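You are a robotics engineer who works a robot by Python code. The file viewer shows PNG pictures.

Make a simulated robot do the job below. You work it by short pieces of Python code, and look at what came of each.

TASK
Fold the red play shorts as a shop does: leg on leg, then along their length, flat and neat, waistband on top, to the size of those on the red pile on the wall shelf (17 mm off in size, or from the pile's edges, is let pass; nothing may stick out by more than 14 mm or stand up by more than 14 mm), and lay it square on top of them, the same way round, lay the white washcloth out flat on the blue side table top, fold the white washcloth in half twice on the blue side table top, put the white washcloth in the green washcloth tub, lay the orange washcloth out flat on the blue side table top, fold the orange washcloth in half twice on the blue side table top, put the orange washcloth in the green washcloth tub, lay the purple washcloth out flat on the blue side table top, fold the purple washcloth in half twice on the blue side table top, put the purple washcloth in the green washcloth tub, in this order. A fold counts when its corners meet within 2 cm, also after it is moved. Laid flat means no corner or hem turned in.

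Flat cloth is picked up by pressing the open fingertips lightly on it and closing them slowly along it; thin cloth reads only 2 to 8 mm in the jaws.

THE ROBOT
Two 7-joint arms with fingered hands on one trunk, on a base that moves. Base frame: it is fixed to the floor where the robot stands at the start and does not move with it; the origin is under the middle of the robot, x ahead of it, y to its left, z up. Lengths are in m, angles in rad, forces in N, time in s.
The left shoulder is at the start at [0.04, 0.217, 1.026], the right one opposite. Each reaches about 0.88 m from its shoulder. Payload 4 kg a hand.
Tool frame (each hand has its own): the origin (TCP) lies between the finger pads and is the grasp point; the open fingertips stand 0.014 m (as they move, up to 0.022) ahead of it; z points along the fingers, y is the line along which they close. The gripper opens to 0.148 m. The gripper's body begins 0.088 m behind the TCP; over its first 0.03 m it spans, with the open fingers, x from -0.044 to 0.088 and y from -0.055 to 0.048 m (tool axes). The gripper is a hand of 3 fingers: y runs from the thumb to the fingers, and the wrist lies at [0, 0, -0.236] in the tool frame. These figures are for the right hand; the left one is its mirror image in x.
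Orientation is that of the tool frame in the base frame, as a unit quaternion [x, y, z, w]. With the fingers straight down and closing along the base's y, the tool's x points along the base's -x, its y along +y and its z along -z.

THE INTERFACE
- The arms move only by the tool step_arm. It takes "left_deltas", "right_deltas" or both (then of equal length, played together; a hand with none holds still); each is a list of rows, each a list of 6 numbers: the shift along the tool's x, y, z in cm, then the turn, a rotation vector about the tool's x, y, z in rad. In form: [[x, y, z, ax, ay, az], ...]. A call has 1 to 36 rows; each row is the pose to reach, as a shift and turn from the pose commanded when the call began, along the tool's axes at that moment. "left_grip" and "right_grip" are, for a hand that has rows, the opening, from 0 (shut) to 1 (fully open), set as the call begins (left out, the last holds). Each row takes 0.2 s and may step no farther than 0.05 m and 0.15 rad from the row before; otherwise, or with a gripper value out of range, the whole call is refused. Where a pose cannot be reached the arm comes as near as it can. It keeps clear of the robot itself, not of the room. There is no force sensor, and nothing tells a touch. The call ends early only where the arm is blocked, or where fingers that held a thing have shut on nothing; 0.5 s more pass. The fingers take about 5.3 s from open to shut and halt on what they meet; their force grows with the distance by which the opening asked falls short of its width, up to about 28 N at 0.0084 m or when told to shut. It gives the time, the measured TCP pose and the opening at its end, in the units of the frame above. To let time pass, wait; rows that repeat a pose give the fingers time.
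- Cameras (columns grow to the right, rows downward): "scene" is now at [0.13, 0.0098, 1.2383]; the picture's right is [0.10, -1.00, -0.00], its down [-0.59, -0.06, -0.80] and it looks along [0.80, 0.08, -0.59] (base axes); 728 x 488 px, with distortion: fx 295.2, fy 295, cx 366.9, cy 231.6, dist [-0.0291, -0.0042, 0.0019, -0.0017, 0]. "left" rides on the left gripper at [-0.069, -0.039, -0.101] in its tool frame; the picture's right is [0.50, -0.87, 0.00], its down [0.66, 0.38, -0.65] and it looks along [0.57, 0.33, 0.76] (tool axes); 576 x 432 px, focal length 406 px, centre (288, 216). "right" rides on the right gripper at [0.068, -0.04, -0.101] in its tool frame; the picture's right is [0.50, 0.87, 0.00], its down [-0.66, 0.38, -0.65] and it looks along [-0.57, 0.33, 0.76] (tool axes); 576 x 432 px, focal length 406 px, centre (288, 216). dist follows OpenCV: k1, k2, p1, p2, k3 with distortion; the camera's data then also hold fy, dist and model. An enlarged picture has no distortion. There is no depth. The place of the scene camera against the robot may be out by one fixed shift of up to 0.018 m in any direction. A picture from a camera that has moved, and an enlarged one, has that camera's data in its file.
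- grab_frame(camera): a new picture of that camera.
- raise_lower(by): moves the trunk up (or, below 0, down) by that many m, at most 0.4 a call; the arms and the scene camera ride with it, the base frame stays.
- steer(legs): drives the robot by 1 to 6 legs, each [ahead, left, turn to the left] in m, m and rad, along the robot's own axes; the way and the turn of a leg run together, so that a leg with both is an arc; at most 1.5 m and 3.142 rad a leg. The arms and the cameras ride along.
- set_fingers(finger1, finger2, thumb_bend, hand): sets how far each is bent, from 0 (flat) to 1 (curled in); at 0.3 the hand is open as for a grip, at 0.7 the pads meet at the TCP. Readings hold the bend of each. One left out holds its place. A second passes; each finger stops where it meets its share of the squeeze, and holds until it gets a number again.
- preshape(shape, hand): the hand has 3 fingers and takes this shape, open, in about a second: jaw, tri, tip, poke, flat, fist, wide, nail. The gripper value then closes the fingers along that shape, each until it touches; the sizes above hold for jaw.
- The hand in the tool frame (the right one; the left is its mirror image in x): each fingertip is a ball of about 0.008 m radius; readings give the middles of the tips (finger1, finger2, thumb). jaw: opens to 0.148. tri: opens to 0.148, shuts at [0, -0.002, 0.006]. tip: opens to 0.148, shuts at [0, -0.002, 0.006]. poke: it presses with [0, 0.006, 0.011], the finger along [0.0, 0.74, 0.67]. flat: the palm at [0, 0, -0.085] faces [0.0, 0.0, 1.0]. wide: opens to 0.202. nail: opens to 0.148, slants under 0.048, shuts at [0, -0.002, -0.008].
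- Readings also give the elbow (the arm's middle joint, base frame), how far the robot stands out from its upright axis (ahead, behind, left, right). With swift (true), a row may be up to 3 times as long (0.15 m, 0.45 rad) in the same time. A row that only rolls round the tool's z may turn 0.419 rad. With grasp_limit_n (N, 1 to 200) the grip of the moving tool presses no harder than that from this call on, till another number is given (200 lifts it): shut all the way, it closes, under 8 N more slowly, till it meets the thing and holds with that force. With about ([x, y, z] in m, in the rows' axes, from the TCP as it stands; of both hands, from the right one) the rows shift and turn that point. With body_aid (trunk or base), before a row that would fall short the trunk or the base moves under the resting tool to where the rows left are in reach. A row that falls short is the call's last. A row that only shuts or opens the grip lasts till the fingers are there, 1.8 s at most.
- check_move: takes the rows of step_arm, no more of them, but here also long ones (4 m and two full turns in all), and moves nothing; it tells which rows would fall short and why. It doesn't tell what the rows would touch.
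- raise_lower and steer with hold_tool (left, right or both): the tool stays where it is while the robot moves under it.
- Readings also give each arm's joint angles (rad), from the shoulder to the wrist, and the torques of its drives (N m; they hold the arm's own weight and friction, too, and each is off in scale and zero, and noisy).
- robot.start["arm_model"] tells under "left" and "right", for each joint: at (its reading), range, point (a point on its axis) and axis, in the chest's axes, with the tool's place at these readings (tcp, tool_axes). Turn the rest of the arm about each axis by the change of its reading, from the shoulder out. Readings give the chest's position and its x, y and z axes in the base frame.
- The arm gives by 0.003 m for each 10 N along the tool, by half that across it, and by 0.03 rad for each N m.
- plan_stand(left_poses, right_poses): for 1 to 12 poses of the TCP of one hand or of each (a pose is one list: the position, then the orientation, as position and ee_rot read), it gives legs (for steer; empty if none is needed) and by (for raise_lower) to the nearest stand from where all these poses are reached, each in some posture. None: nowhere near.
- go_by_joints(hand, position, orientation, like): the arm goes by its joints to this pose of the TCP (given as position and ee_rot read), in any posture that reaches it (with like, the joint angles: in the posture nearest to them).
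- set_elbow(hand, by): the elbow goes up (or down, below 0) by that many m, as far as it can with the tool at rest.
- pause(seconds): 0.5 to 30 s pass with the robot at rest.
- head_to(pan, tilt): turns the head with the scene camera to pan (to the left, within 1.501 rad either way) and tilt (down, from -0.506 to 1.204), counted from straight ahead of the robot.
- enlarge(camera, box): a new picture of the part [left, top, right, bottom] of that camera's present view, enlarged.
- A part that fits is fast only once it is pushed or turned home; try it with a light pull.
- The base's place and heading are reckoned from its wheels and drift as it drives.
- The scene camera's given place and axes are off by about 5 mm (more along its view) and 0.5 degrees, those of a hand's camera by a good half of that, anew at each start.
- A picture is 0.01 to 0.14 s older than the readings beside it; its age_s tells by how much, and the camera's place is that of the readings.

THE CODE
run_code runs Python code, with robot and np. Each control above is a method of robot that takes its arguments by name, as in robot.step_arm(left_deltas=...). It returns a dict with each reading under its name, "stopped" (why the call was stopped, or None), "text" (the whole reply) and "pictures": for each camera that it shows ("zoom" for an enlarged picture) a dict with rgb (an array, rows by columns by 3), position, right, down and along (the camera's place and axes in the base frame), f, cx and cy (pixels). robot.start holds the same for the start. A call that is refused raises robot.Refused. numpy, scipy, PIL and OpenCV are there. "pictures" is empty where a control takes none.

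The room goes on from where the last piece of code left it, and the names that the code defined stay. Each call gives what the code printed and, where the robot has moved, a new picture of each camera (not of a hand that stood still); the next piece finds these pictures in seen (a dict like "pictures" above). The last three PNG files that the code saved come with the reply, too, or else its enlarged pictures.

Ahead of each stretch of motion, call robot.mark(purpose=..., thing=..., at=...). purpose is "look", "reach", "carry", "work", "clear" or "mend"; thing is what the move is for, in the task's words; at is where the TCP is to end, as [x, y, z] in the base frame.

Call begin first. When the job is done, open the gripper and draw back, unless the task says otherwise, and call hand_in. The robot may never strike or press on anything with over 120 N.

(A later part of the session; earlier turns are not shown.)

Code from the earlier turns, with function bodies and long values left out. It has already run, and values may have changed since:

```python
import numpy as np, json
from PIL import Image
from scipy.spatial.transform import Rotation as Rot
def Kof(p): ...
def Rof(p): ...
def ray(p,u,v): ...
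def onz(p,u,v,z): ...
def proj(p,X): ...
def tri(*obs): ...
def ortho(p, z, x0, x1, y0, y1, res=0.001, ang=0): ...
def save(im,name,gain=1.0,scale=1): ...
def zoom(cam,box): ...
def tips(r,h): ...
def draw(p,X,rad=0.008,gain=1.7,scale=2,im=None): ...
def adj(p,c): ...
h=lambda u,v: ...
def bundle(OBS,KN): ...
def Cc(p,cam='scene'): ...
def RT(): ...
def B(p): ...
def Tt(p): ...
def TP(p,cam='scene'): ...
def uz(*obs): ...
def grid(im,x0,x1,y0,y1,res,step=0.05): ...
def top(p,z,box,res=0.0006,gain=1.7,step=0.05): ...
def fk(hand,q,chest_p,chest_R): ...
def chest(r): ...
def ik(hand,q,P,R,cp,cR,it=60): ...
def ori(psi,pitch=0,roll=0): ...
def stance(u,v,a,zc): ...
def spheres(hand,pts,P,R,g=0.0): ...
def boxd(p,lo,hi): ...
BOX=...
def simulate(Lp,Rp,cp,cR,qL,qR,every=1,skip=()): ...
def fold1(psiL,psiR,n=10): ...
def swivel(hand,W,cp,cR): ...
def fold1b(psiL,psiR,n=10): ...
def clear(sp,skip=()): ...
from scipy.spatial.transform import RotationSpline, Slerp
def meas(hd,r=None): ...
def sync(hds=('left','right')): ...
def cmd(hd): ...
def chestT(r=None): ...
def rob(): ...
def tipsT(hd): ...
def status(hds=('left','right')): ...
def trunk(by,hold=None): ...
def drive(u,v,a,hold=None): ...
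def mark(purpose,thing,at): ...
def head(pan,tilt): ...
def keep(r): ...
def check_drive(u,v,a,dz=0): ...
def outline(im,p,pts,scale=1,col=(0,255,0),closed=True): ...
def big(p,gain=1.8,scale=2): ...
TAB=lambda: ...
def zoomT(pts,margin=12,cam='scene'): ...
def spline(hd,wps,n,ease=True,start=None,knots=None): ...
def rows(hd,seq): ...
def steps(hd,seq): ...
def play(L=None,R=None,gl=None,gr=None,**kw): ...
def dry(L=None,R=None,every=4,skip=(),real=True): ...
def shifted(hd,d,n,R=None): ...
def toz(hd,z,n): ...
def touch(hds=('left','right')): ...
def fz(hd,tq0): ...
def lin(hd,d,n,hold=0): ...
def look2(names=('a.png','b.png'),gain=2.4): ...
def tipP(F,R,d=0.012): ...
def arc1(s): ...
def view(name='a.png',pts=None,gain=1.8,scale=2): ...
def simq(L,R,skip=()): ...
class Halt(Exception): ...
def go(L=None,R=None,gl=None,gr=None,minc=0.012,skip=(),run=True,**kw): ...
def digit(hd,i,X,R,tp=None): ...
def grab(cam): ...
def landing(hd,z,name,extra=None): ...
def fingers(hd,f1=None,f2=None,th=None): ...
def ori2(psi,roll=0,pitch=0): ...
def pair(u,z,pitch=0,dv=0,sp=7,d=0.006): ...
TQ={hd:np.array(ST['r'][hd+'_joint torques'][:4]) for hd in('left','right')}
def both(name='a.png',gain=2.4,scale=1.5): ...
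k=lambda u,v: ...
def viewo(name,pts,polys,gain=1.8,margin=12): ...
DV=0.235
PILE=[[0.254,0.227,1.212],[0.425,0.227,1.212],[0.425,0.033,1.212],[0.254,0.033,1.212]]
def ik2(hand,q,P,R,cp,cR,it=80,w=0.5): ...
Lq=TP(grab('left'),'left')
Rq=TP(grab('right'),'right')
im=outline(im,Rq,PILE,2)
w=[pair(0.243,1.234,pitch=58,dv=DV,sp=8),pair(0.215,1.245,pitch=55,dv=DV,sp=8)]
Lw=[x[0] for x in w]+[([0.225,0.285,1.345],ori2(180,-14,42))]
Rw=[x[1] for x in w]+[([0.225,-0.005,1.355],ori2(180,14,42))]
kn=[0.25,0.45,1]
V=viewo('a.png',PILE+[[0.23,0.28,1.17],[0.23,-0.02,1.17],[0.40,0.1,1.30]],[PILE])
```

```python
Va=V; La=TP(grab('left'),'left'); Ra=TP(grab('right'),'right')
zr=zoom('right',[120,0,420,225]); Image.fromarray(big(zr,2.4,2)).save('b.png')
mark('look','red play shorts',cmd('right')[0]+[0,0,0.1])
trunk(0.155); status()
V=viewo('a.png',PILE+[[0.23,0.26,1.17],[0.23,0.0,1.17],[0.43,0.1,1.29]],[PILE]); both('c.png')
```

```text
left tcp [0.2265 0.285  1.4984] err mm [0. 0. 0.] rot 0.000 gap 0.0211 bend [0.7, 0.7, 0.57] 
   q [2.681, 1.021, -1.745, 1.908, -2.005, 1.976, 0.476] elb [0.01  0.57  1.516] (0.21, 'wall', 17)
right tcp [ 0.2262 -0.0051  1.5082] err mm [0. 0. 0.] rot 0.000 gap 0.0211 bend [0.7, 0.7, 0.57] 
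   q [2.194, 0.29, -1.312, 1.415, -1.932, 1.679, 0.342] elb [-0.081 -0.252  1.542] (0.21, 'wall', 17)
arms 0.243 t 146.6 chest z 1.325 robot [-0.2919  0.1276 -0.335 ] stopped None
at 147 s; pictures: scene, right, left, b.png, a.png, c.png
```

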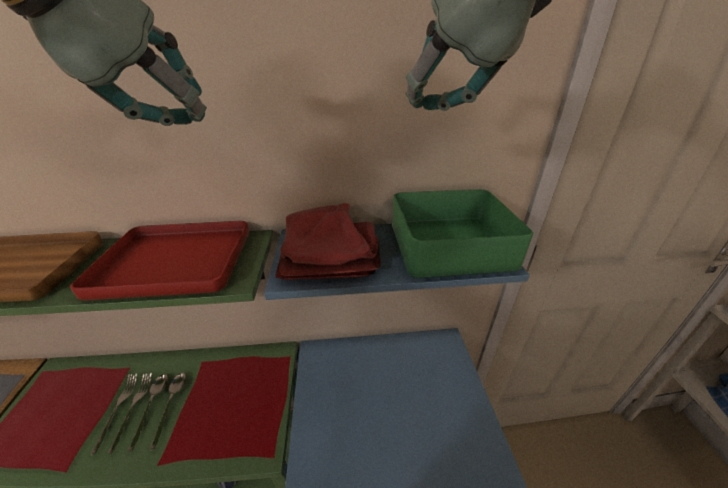

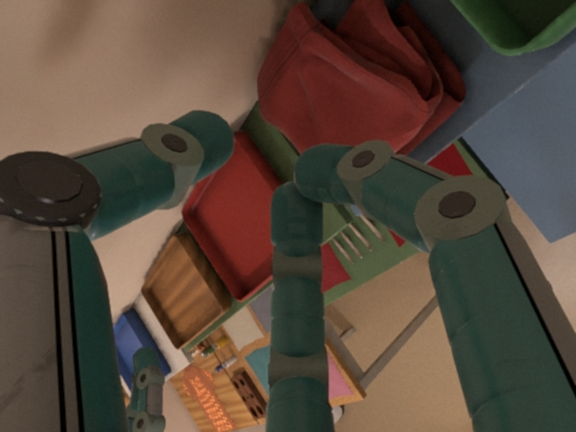

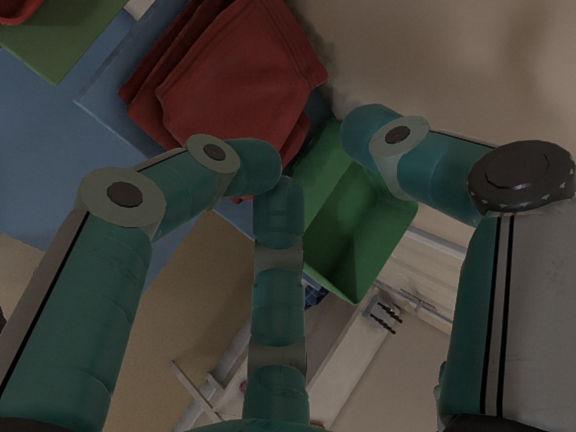

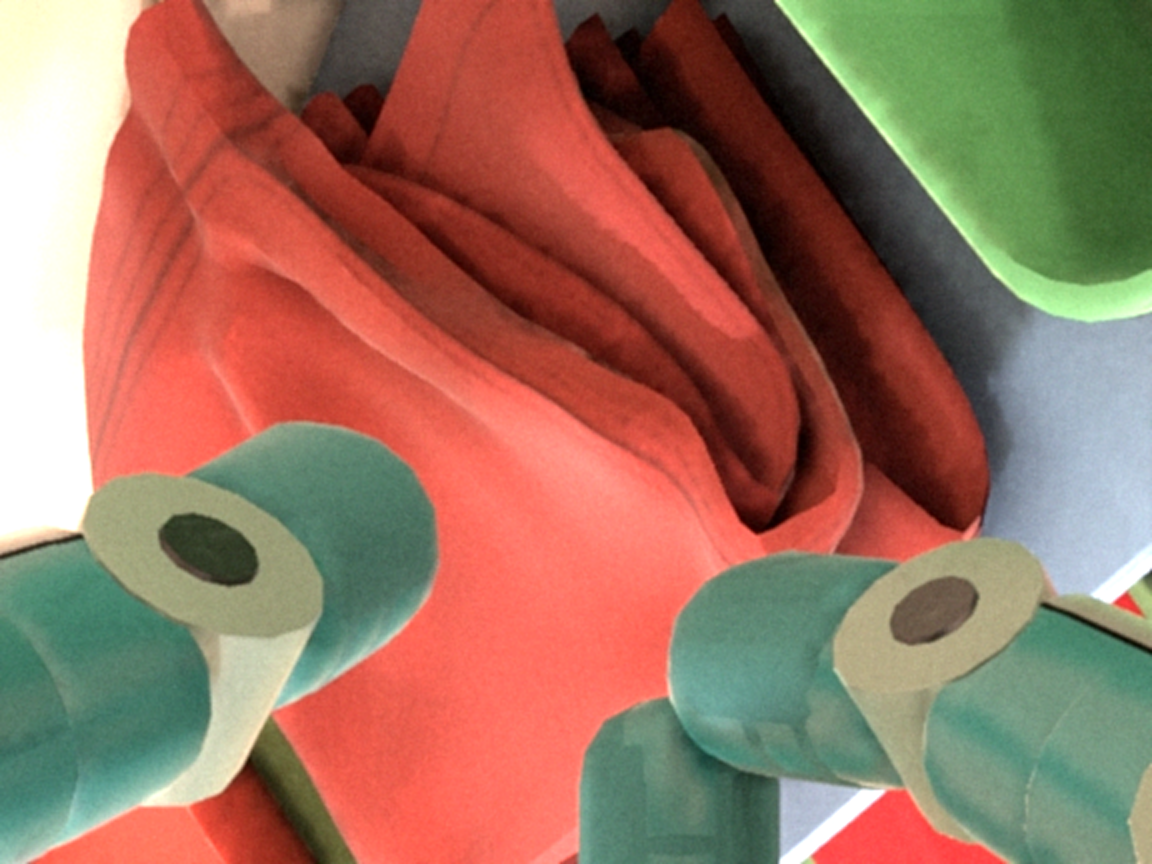

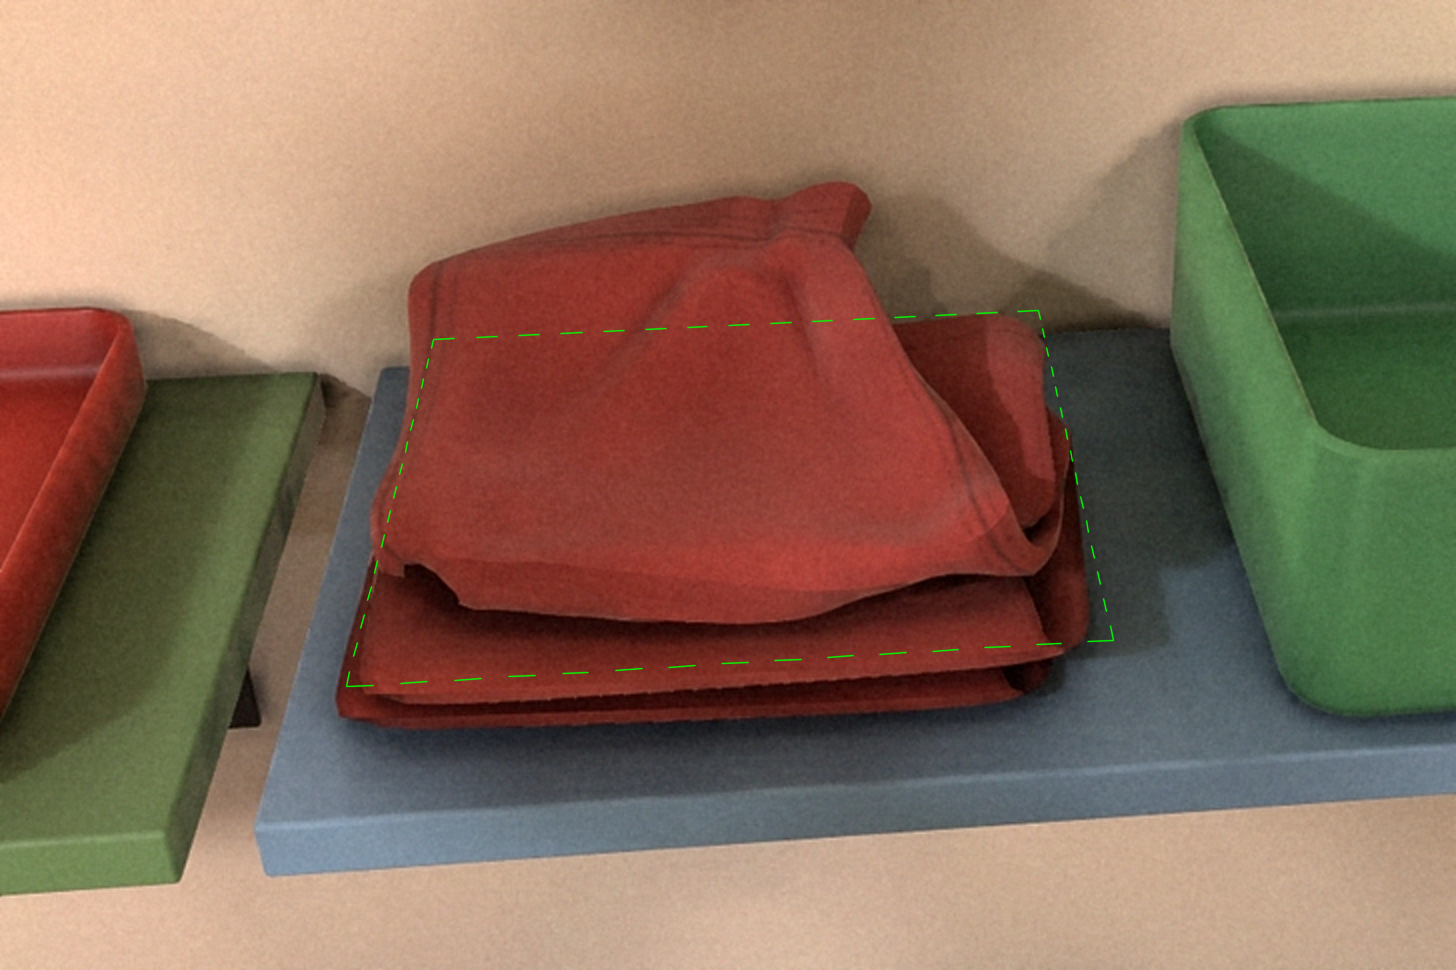

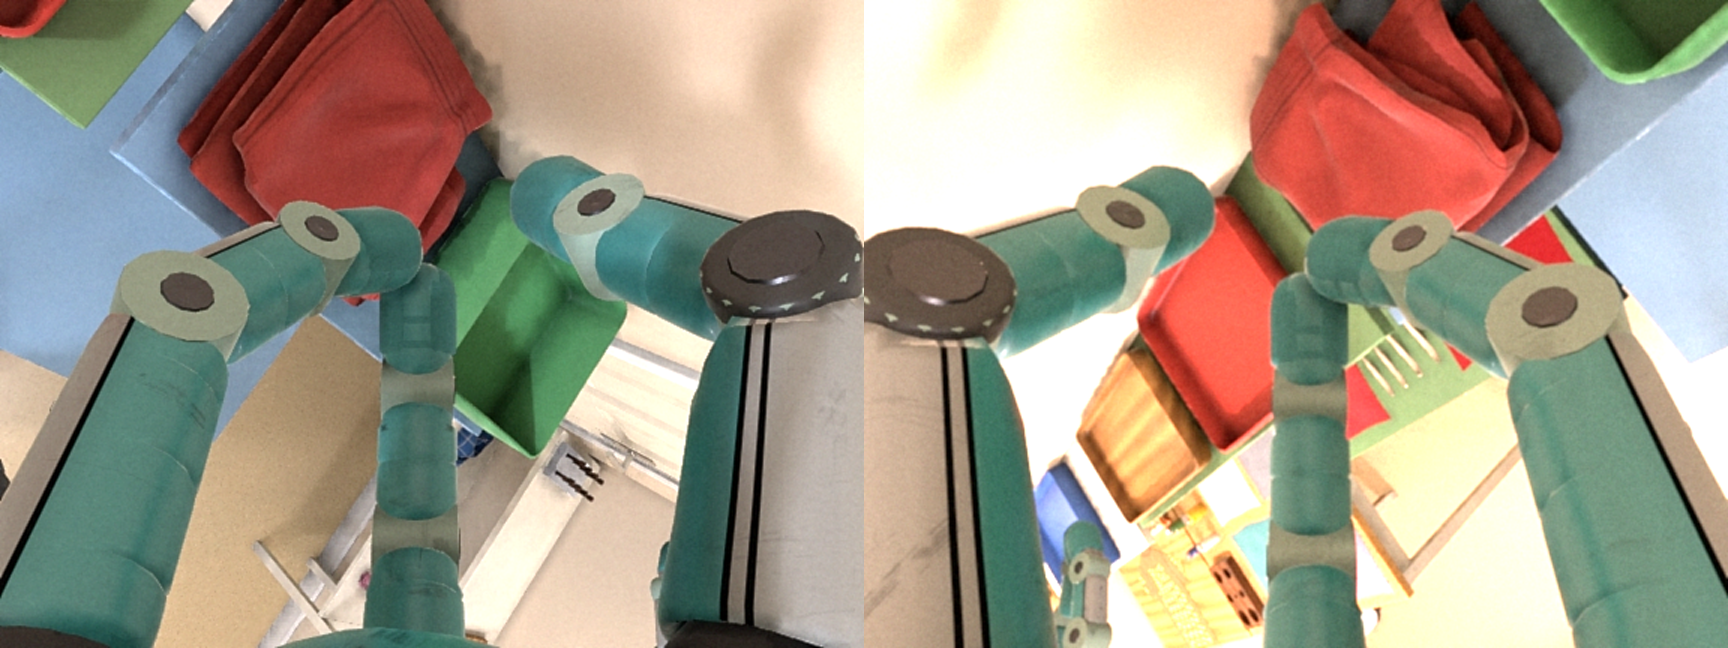

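```python
for n,a,b in [('waist outer',(850,183),(860,237)),('far left',(415,275),(408,305)),('crotch',(405,567),(383,520)),('top inner',(460,603),(441,570)),('fold right',(1035,574),(1075,548)),('inner leg hem',(1043,335),(1076,390)),('front mid',(770,622),(780,585)),('ridge',(715,258),(715,293))]:
    print(n,tri((V,*h(*a)),(Va,*h(*b))))
zr2=zoom('right',[240,0,480,180]); Image.fromarray(big(zr2,2.6,2)).save('a.png'); zr2=TP(zr2,'right'); zrT=TP(zr,'right')
zl2=zoom('left',[100,0,340,180]); Image.fromarray(big(zl2,2.6,2)).save('b.png'); zl2=TP(zl2,'left')
```

```text
waist outer (array([0.4216, 0.0939, 1.2625]), [0.0014, 0.0014])
far left (array([0.3897, 0.222 , 1.2545]), [0.0001, 0.0001])
crotch (array([0.2682, 0.2104, 1.2375]), [0.0002, 0.0002])
top inner (array([0.2693, 0.1991, 1.2244]), [0.0002, 0.0002])
fold right (array([0.2657, 0.0508, 1.2256]), [0.0012, 0.0012])
inner leg hem (array([0.3845, 0.0355, 1.2264]), [0.0006, 0.0006])
front mid (array([0.2557, 0.1202, 1.223 ]), [0.0003, 0.0003])
ridge (array([0.3892, 0.1356, 1.2558]), [0.0016, 0.0016])
at 147 s; pictures: a.png, b.png
```

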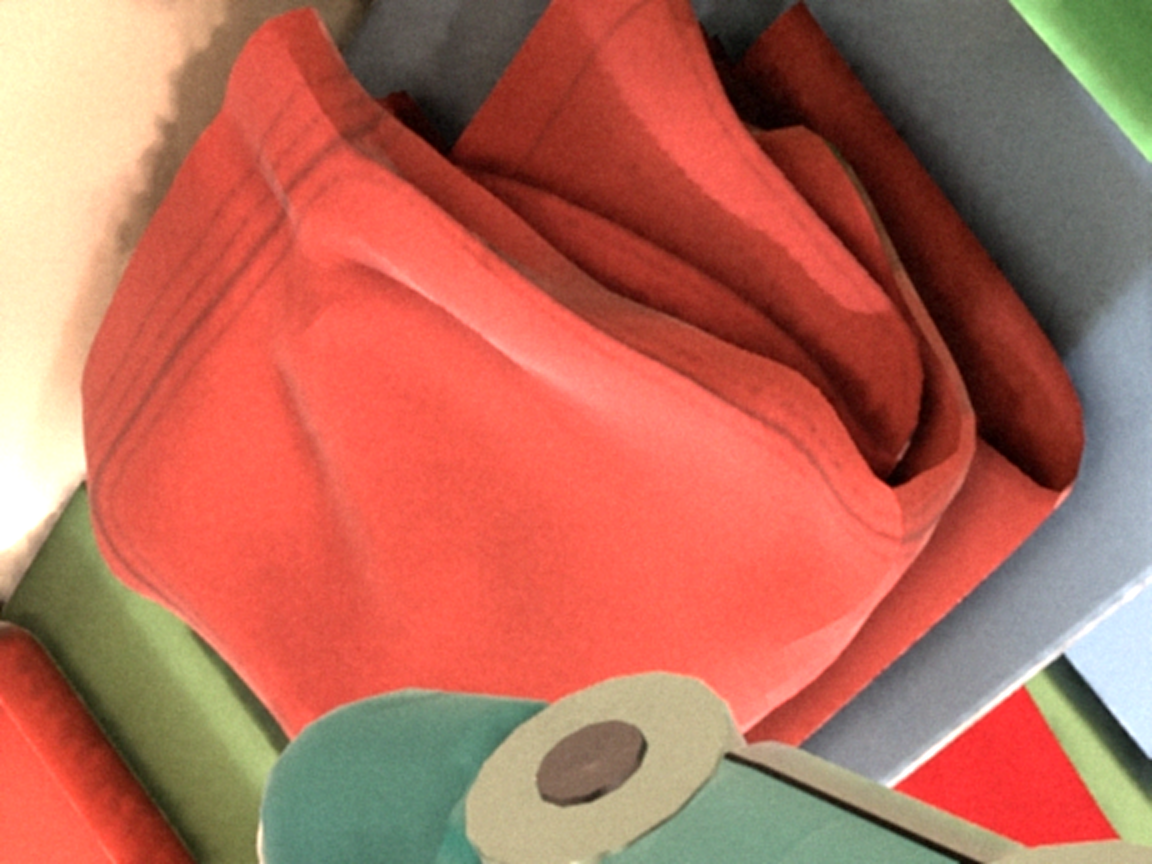

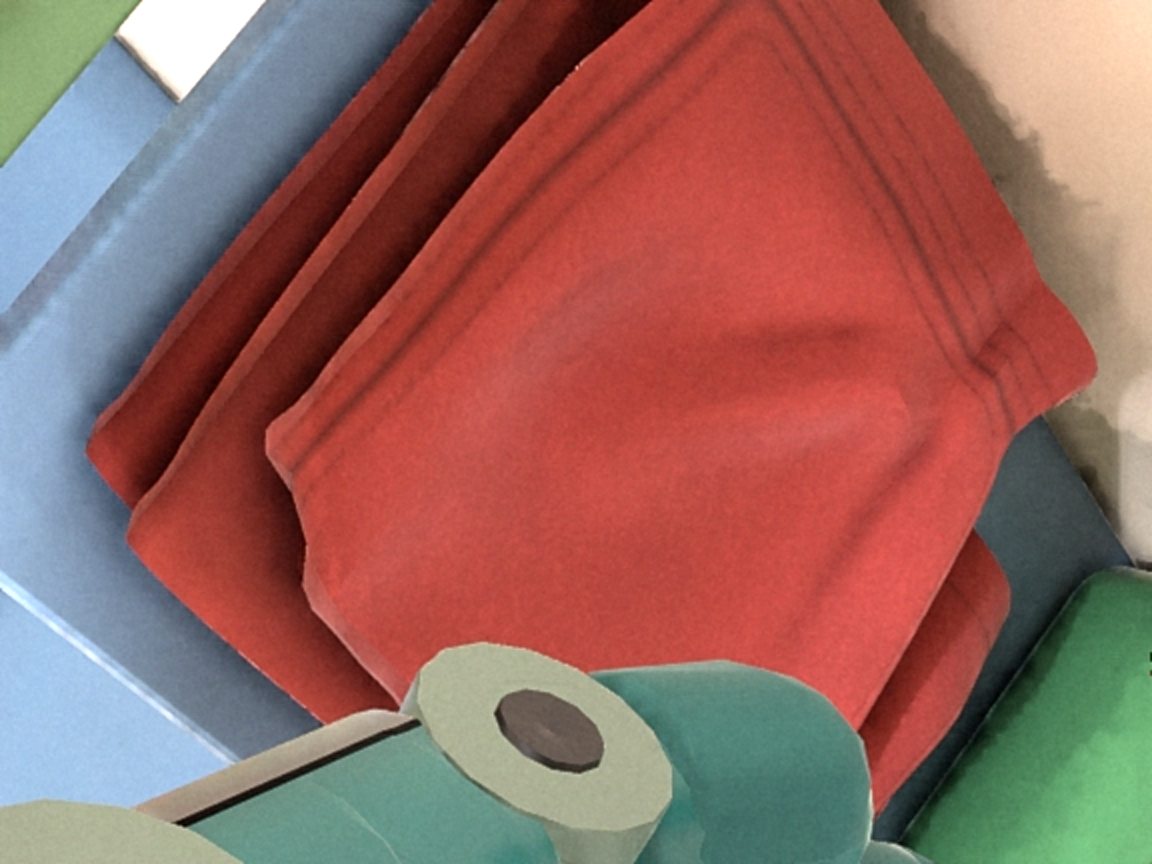

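```python
mark('work','red play shorts',[0.37,0.2,1.24])
Lp=spline('left',[([0.355,0.235,1.325],ori(200,22,-15))],12)
r=go(Lp,None,0.06); status(); print(r['left_shape'],r['left_fingertips'])
Lq=TP(grab('left'),'left'); im=big(Lq,2.4); im=outline(im,Lq,PILE,2); Image.fromarray(im).save('a.png')
```

```text
plan: rows 12 room (0.078, 'wall', 17, 'left', 11) arms (0.217, 15, 17, 6) ik 0.0002
left tcp [0.3542 0.2346 1.3263] err mm [-0.8 -0.4  1.3] rot 0.004 gap 0.0592 bend [0.54, 0.54, 0.54] 
   q [2.138, 0.915, -1.73, 1.613, -1.951, 1.719, 0.916] elb [0.106 0.51  1.453] (0.078, 'wall', 17)
right tcp [ 0.2252 -0.0046  1.5098] err mm [-1.   0.5  1.6] rot 0.003 gap 0.0211 bend [0.7, 0.7, 0.57] 
   q [2.197, 0.29, -1.312, 1.415, -1.932, 1.682, 0.344] elb [-0.081 -0.252  1.542] (0.212, 'wall', 17)
arms 0.226 t 149.6 chest z 1.3249 robot [-0.2918  0.1276 -0.335 ] stopped None
jaw [[-0.033, 0.0192, 0.006], [0.0338, 0.0195, 0.0058], [0.0004, -0.0378, 0.0059]]
at 150 s; pictures: scene, left, a.png
```

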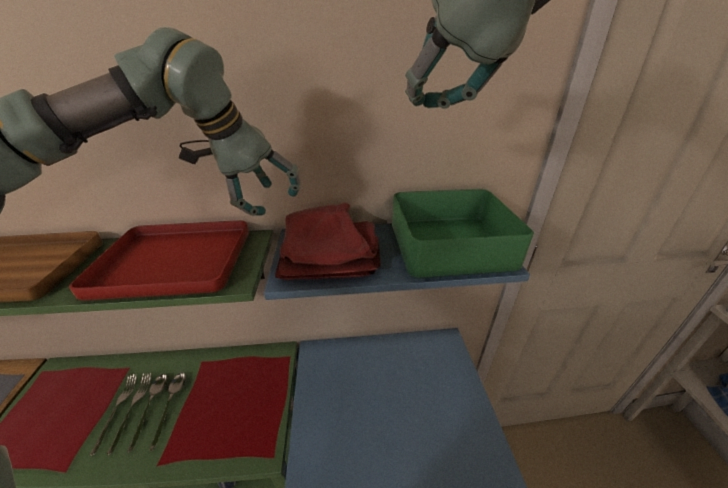

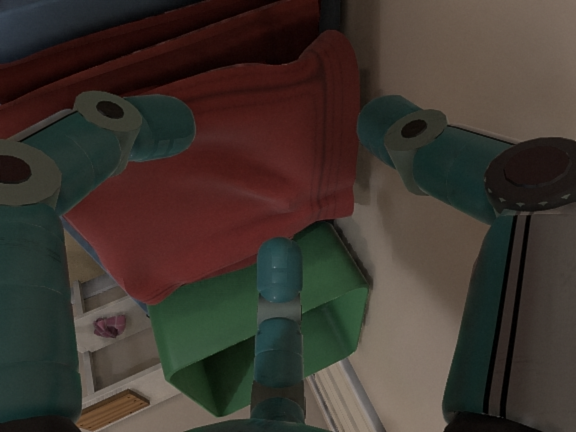

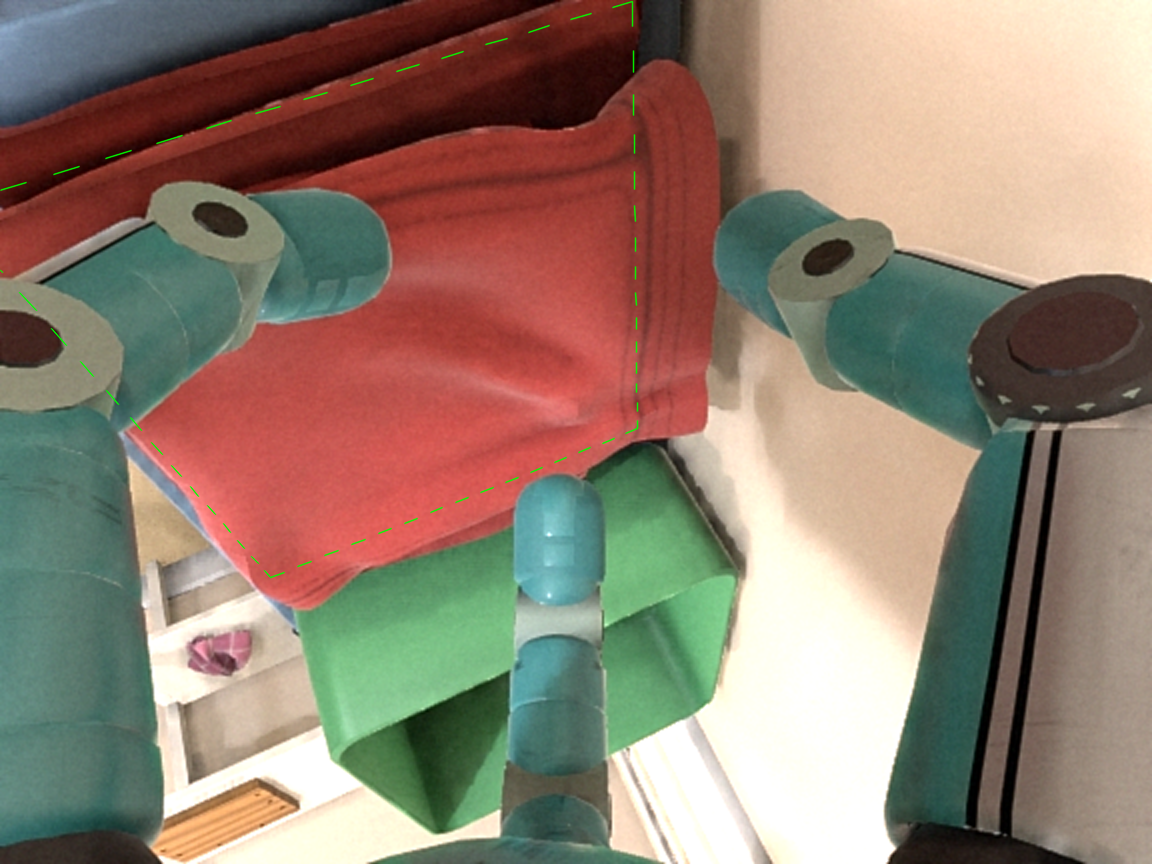

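```python
print('left far corner',tri((Lq,*h(672,62)),(V,*h(415,278))))
print('seam junction',tri((Lq,*h(640,150)),(zl2,*h(752,-2))))
print('outer corner',tri((Lq,*h(706,430)),(zl2,*h(1095,372)),(zr2,*h(310,10))))
for X in([0.425,0.11,1.235],[0.425,0.11,1.22],[0.40,0.105,1.23],[0.37,0.085,1.232]): print(X,proj(zrT,X)*2,proj(zr2,X)*2)
print('inner half edge mid',tri((zrT,*h(640,325)),(zr2,*h(745,305))))
print('outer leg bump',tri((zrT,*h(675,130)),(zr2,*h(805,127))))
print('outer leg next',tri((zrT,*h(610,138)),(zr2,*h(752,128))))
print('pile tip',tri((zrT,*h(597,15)),(zr2,*h(718,37))), 'pile waist',tri((zrT,*h(320,95)),(zr2,*h(392,93))))
print('inner edge end',tri((zrT,*h(345,168)),(zr2,*h(452,162))))
```

```text
left far corner (array([0.4207, 0.2269, 1.2389]), [0.0024, 0.0024])
seam junction (array([0.4114, 0.2071, 1.2457]), [0.0008, 0.0008])
outer corner (array([0.4275, 0.0895, 1.2582]), [0.0032, 0.0027, 0.0059])
[0.425, 0.11, 1.235] [[235.1578  80.1252]] [[313.4541  83.2638]]
[0.425, 0.11, 1.22] [[294.2359  78.1363]] [[356.5767  81.7751]]
[0.4, 0.105, 1.23] [[326.7377 149.3027]] [[406.3385 148.6523]]
[0.37, 0.085, 1.232] [[436.2968 183.6032]] [[538.2645 178.5128]]
inner half edge mid (array([0.321 , 0.0716, 1.2247]), [0.0002, 0.0002])
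outer leg bump (array([0.3362, 0.0415, 1.2244]), [0.0002, 0.0002])
outer leg next (array([0.3398, 0.0451, 1.2353]), [0.0003, 0.0003])
pile tip (array([0.3646, 0.0444, 1.2188]), [0.0014, 0.0014]) pile waist (array([0.4143, 0.1039, 1.2229]), [0.0005, 0.0005])
inner edge end (array([0.3832, 0.0925, 1.2421]), [0.0002, 0.0002])
at 150 s; pictures: none, as the robot has not moved
```

```python
BOX['tub']=([0.24,-0.25,1.19],[0.45,-0.002,1.285])
Rl_=ori(180)
Lp=spline('left',[([0.297,0.18,1.275],Rl_),([0.297,0.178,1.240],Rl_)],12,knots=[0.6,1])
r=go(Lp); touch(['left']); TQ['left']=np.array(r['left_joint torques'][:4])
r=go(toz('left',1.233,2)+[toz('left',1.233,2)[-1]]); touch(['left']); print(fz('left',TQ['left']))
PV=PILE+[[0.23,0.26,1.17],[0.23,0.0,1.17],[0.43,0.1,1.29]]
V=viewo('a.png',PV,[PILE])
```

```text
plan: rows 12 room (0.038, 'shelf', 17, 'left', 11) arms (0.125, 12, 17, 6) ik 0.0001
  left zc 1.2400 err [-1.  -1.4  2.9] rot [-0.002  0.001 -0.   ] tips z [1.2369 1.2372 1.237 ] gap 0.0594 tq [15.44, -2.81, 6.01, -1.73, 0.02]
plan: rows 3 room (0.031, 'shelf', 17, 'left', 1) arms (0.13, 12, 17, 0) ik 0.0001
  left zc 1.2330 err [-1.  -1.2  7.5] rot [-0.005 -0.009 -0.   ] tips z [1.2342 1.2347 1.2349] gap 0.0605 tq [10.9, -2.98, 3.54, -0.78, 0.31]
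9.022143951186504
at 153 s; pictures: scene, left, a.png
```

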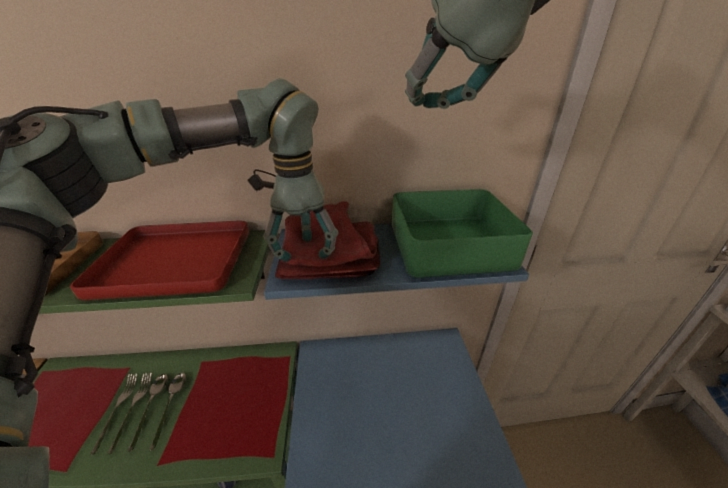

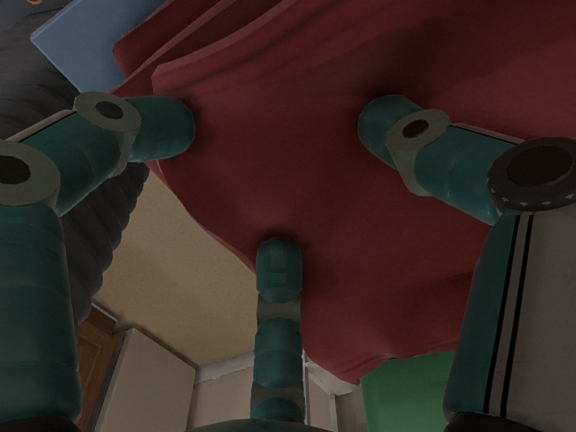

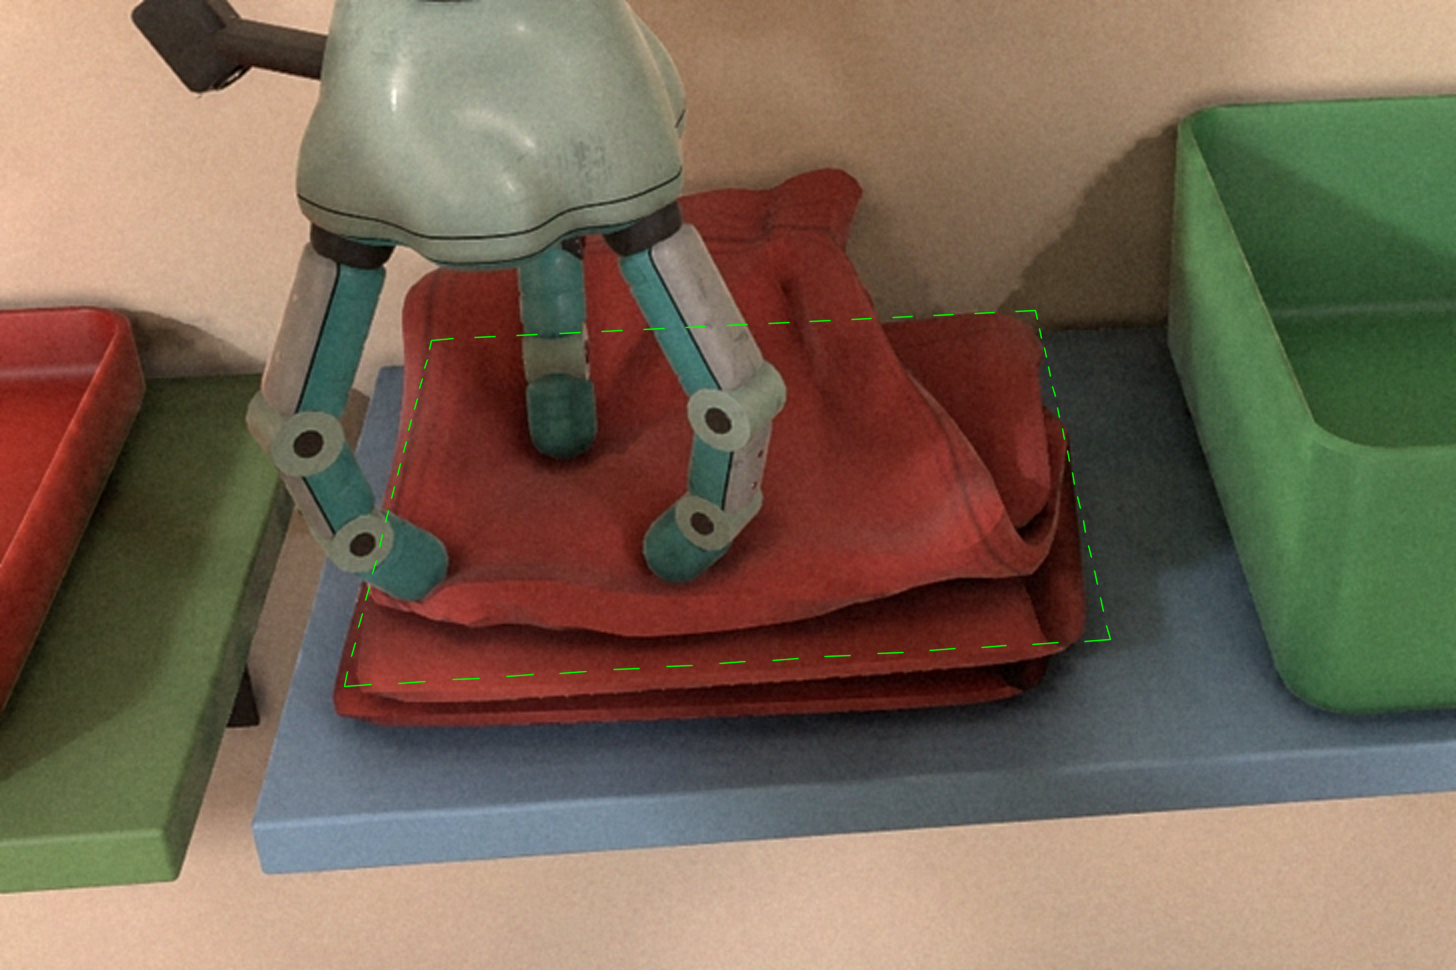

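```python
def hop(hd,X,R,h,n=11):
    P,R0=cmd(hd); X=np.array(X,float); top_=max(P[2],X[2])+h
    a=P.copy(); a[2]=top_-0.008; a[:2]+=0.08*(X-P)[:2]; b=X.copy(); b[2]=top_-0.008; b[:2]-=0.08*(X-P)[:2]; m=(P+X)/2; m[2]=top_
    Rm=Slerp([0,1],Rot.from_matrix([R0,R]))([0.1,0.5,0.9]).as_matrix()
    return spline(hd,[(a,Rm[0]),(m,Rm[1]),(b,Rm[2]),(X,R)],n,knots=[0.25,0.47,0.7,1])
s=hop('left',[0.295,0.089,1.238],ori(180),0.042,12)
r=go(s+[s[-1]]*2); touch(['left'])
V=viewo('a.png',PV,[PILE])
s=hop('left',[0.368,0.146,1.238],ori(182),0.055,13)
r=go(s+[s[-1]]*2); touch(['left']); print(tipsT('left'))
V=viewo('b.png',PV,[PILE]); both('c.png')
```

```text
plan: rows 14 room (0.036, 'shelf', 17, 'left', 0) arms (0.051, 12, 17, 8) ik 0.0002
  left zc 1.2380 err [-0.7 -1.3  3.9] rot [-0.003 -0.    -0.   ] tips z [1.2358 1.2362 1.236 ] gap 0.0596 tq [16.62, -2.19, 4.88, -1.86, 0.24]
plan: rows 15 room (0.022, 'wall', 18, 'left', 10) arms (0.05, 12, 17, 1) ik 0.0002
  left zc 1.2380 err [-0.5 -1.5  5.2] rot [ 0.001 -0.006 -0.004] tips z [1.2371 1.2379 1.2375] gap 0.0612 tq [16.61, -2.32, 3.72, -1.71, -0.07]
[[0.3474 0.1769 1.2371]
 [0.3489 0.111  1.2379]
 [0.4054 0.1453 1.2375]]
at 160 s; pictures: scene, left, a.png, b.png, c.png
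```

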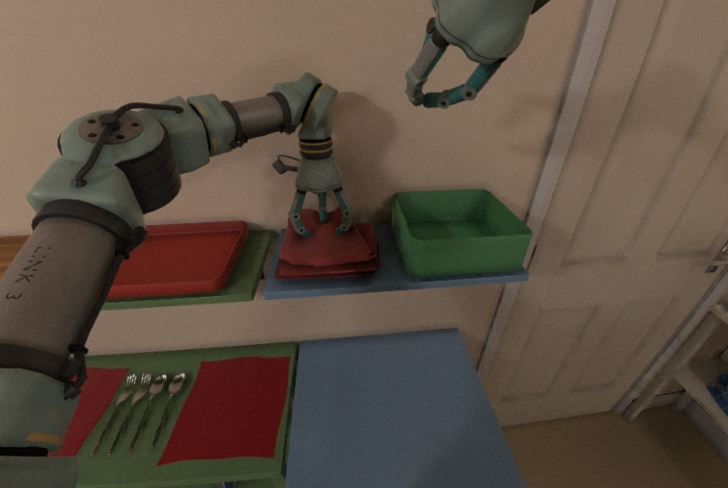

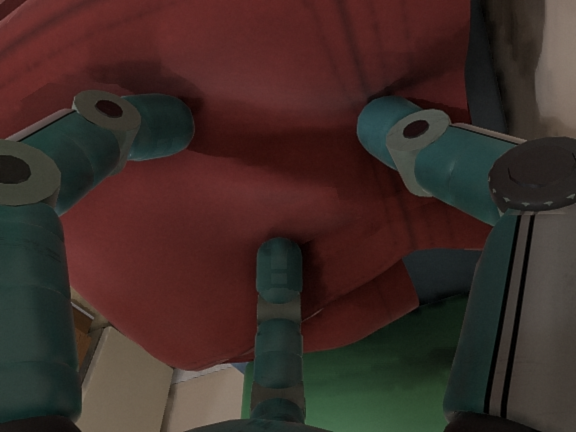

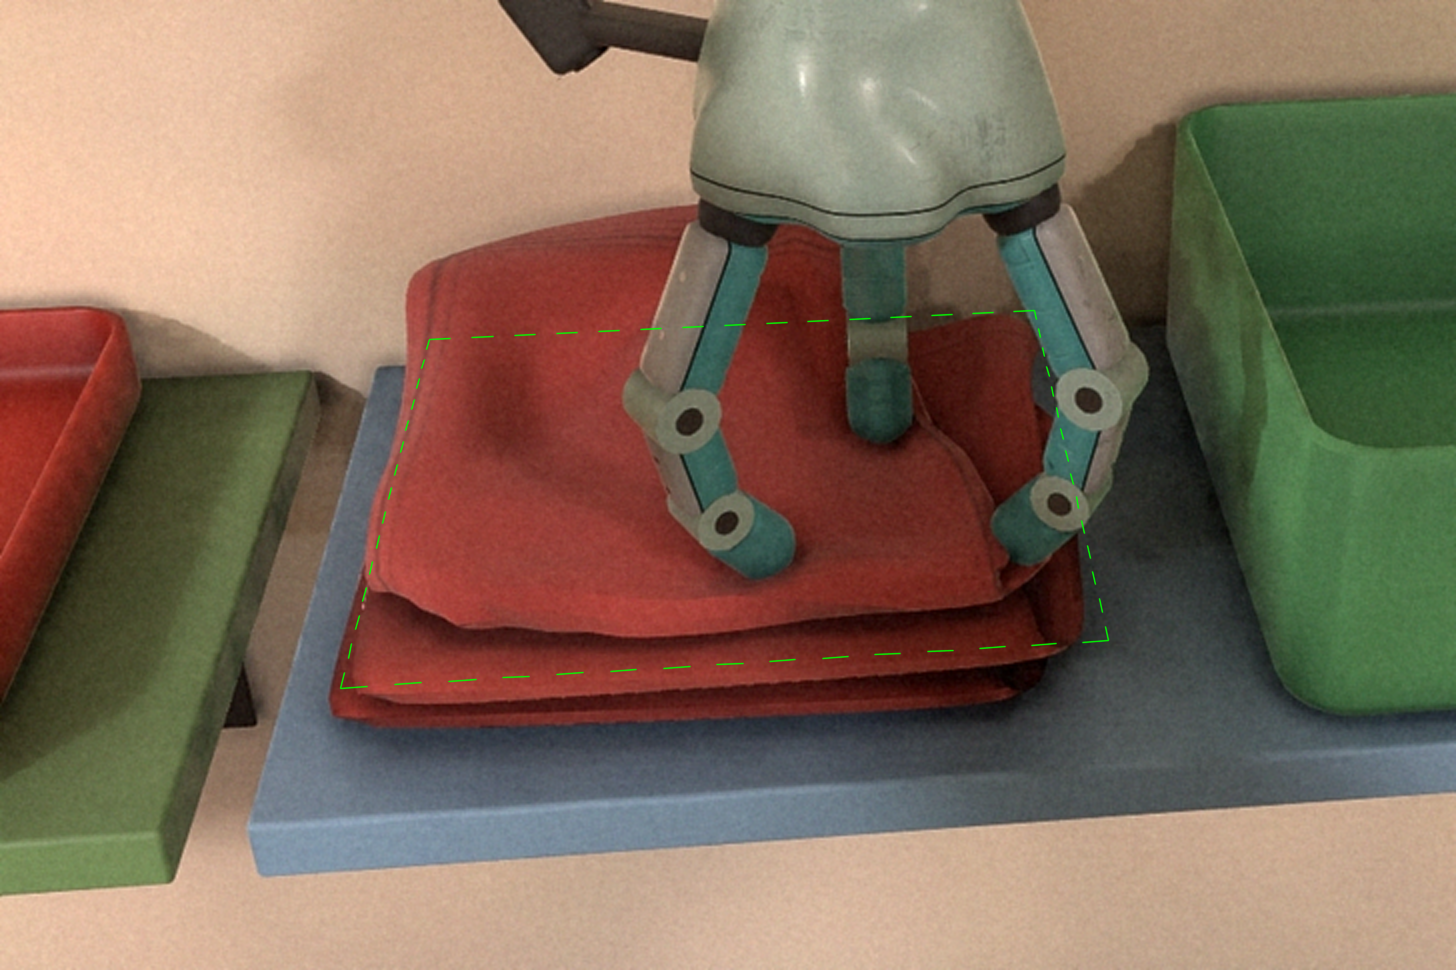

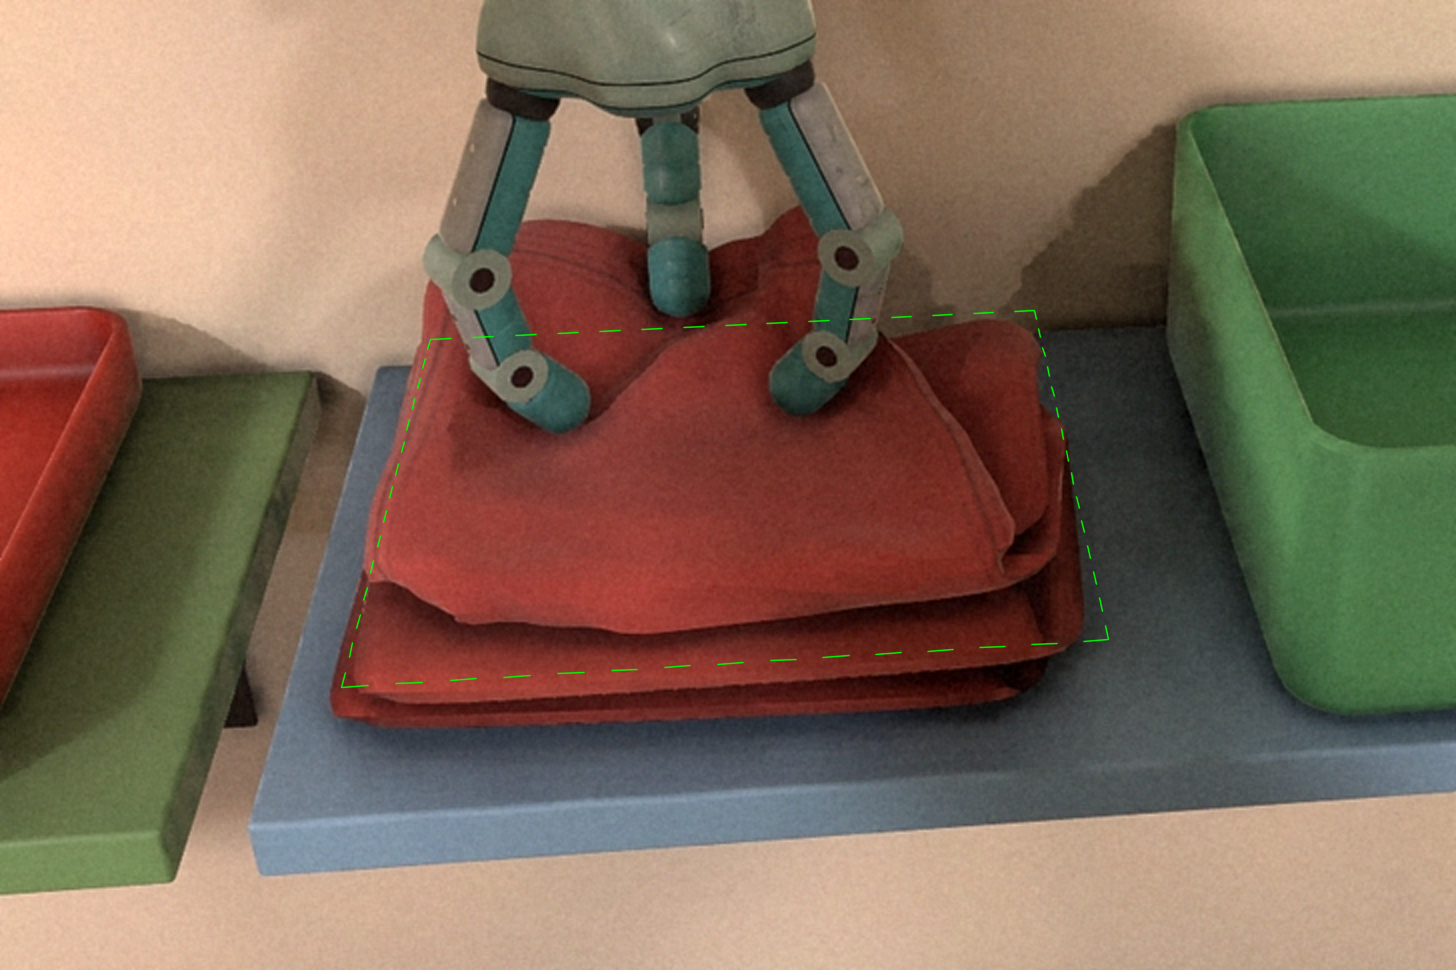

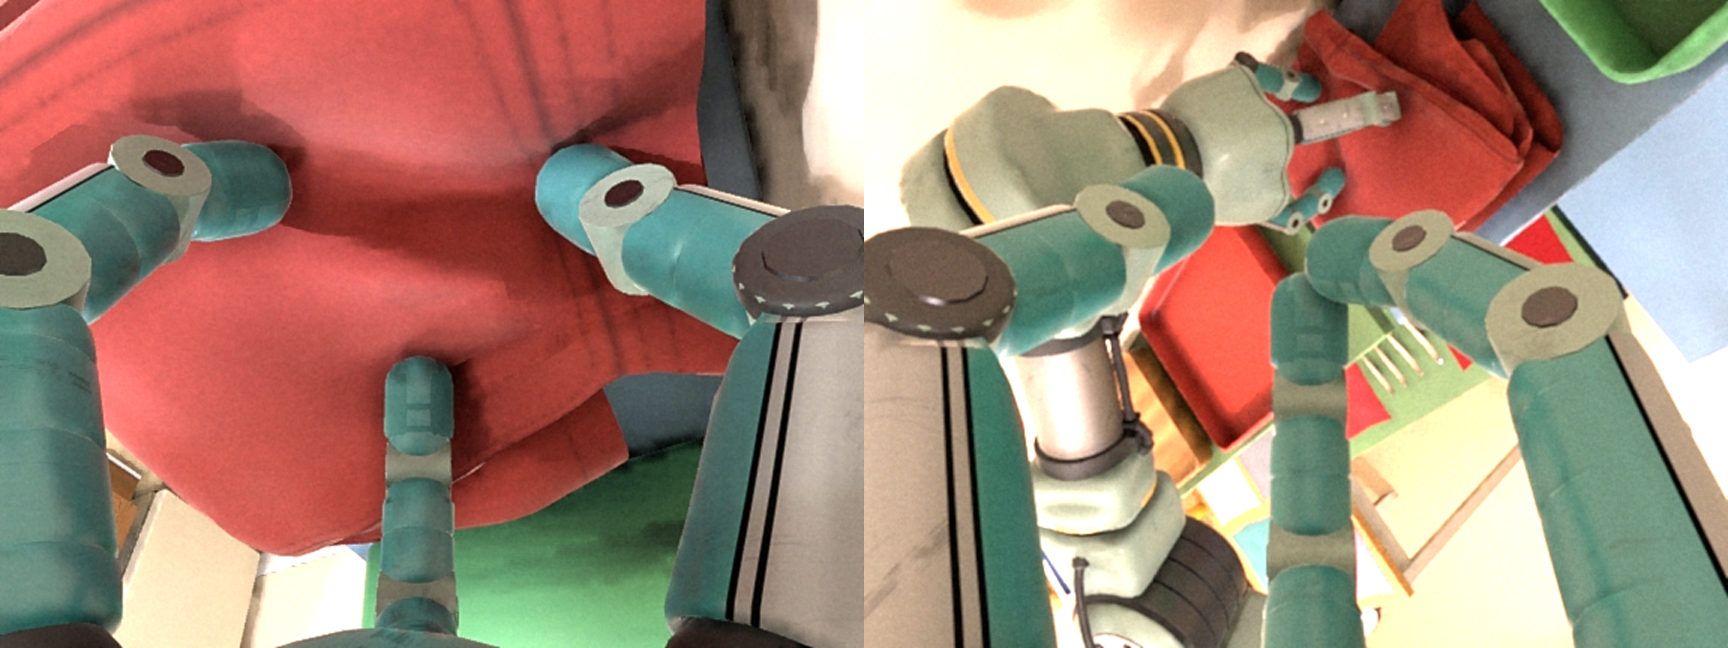

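```python
r=go(spline('left',[([0.366,0.15,1.27],ori(182)),([0.345,0.235,1.325],ori(200,18,-12))],10,knots=[0.3,1]))
V=viewo('a.png',PV,[PILE])
Lq=TP(grab('left'),'left'); im=big(Lq,2.4); im=outline(im,Lq,PILE,2); Image.fromarray(im).save('b.png')
zr2=zoom('right',[240,0,480,180]); Image.fromarray(big(zr2,2.6,2)).save('c.png'); zr2=TP(zr2,'right')
```

```text
plan: rows 10 room (0.022, 'wall', 18, 'left', 0) arms (0.14, 12, 17, 2) ik 0.0002
at 163 s; pictures: scene, left, a.png, b.png, c.png
```

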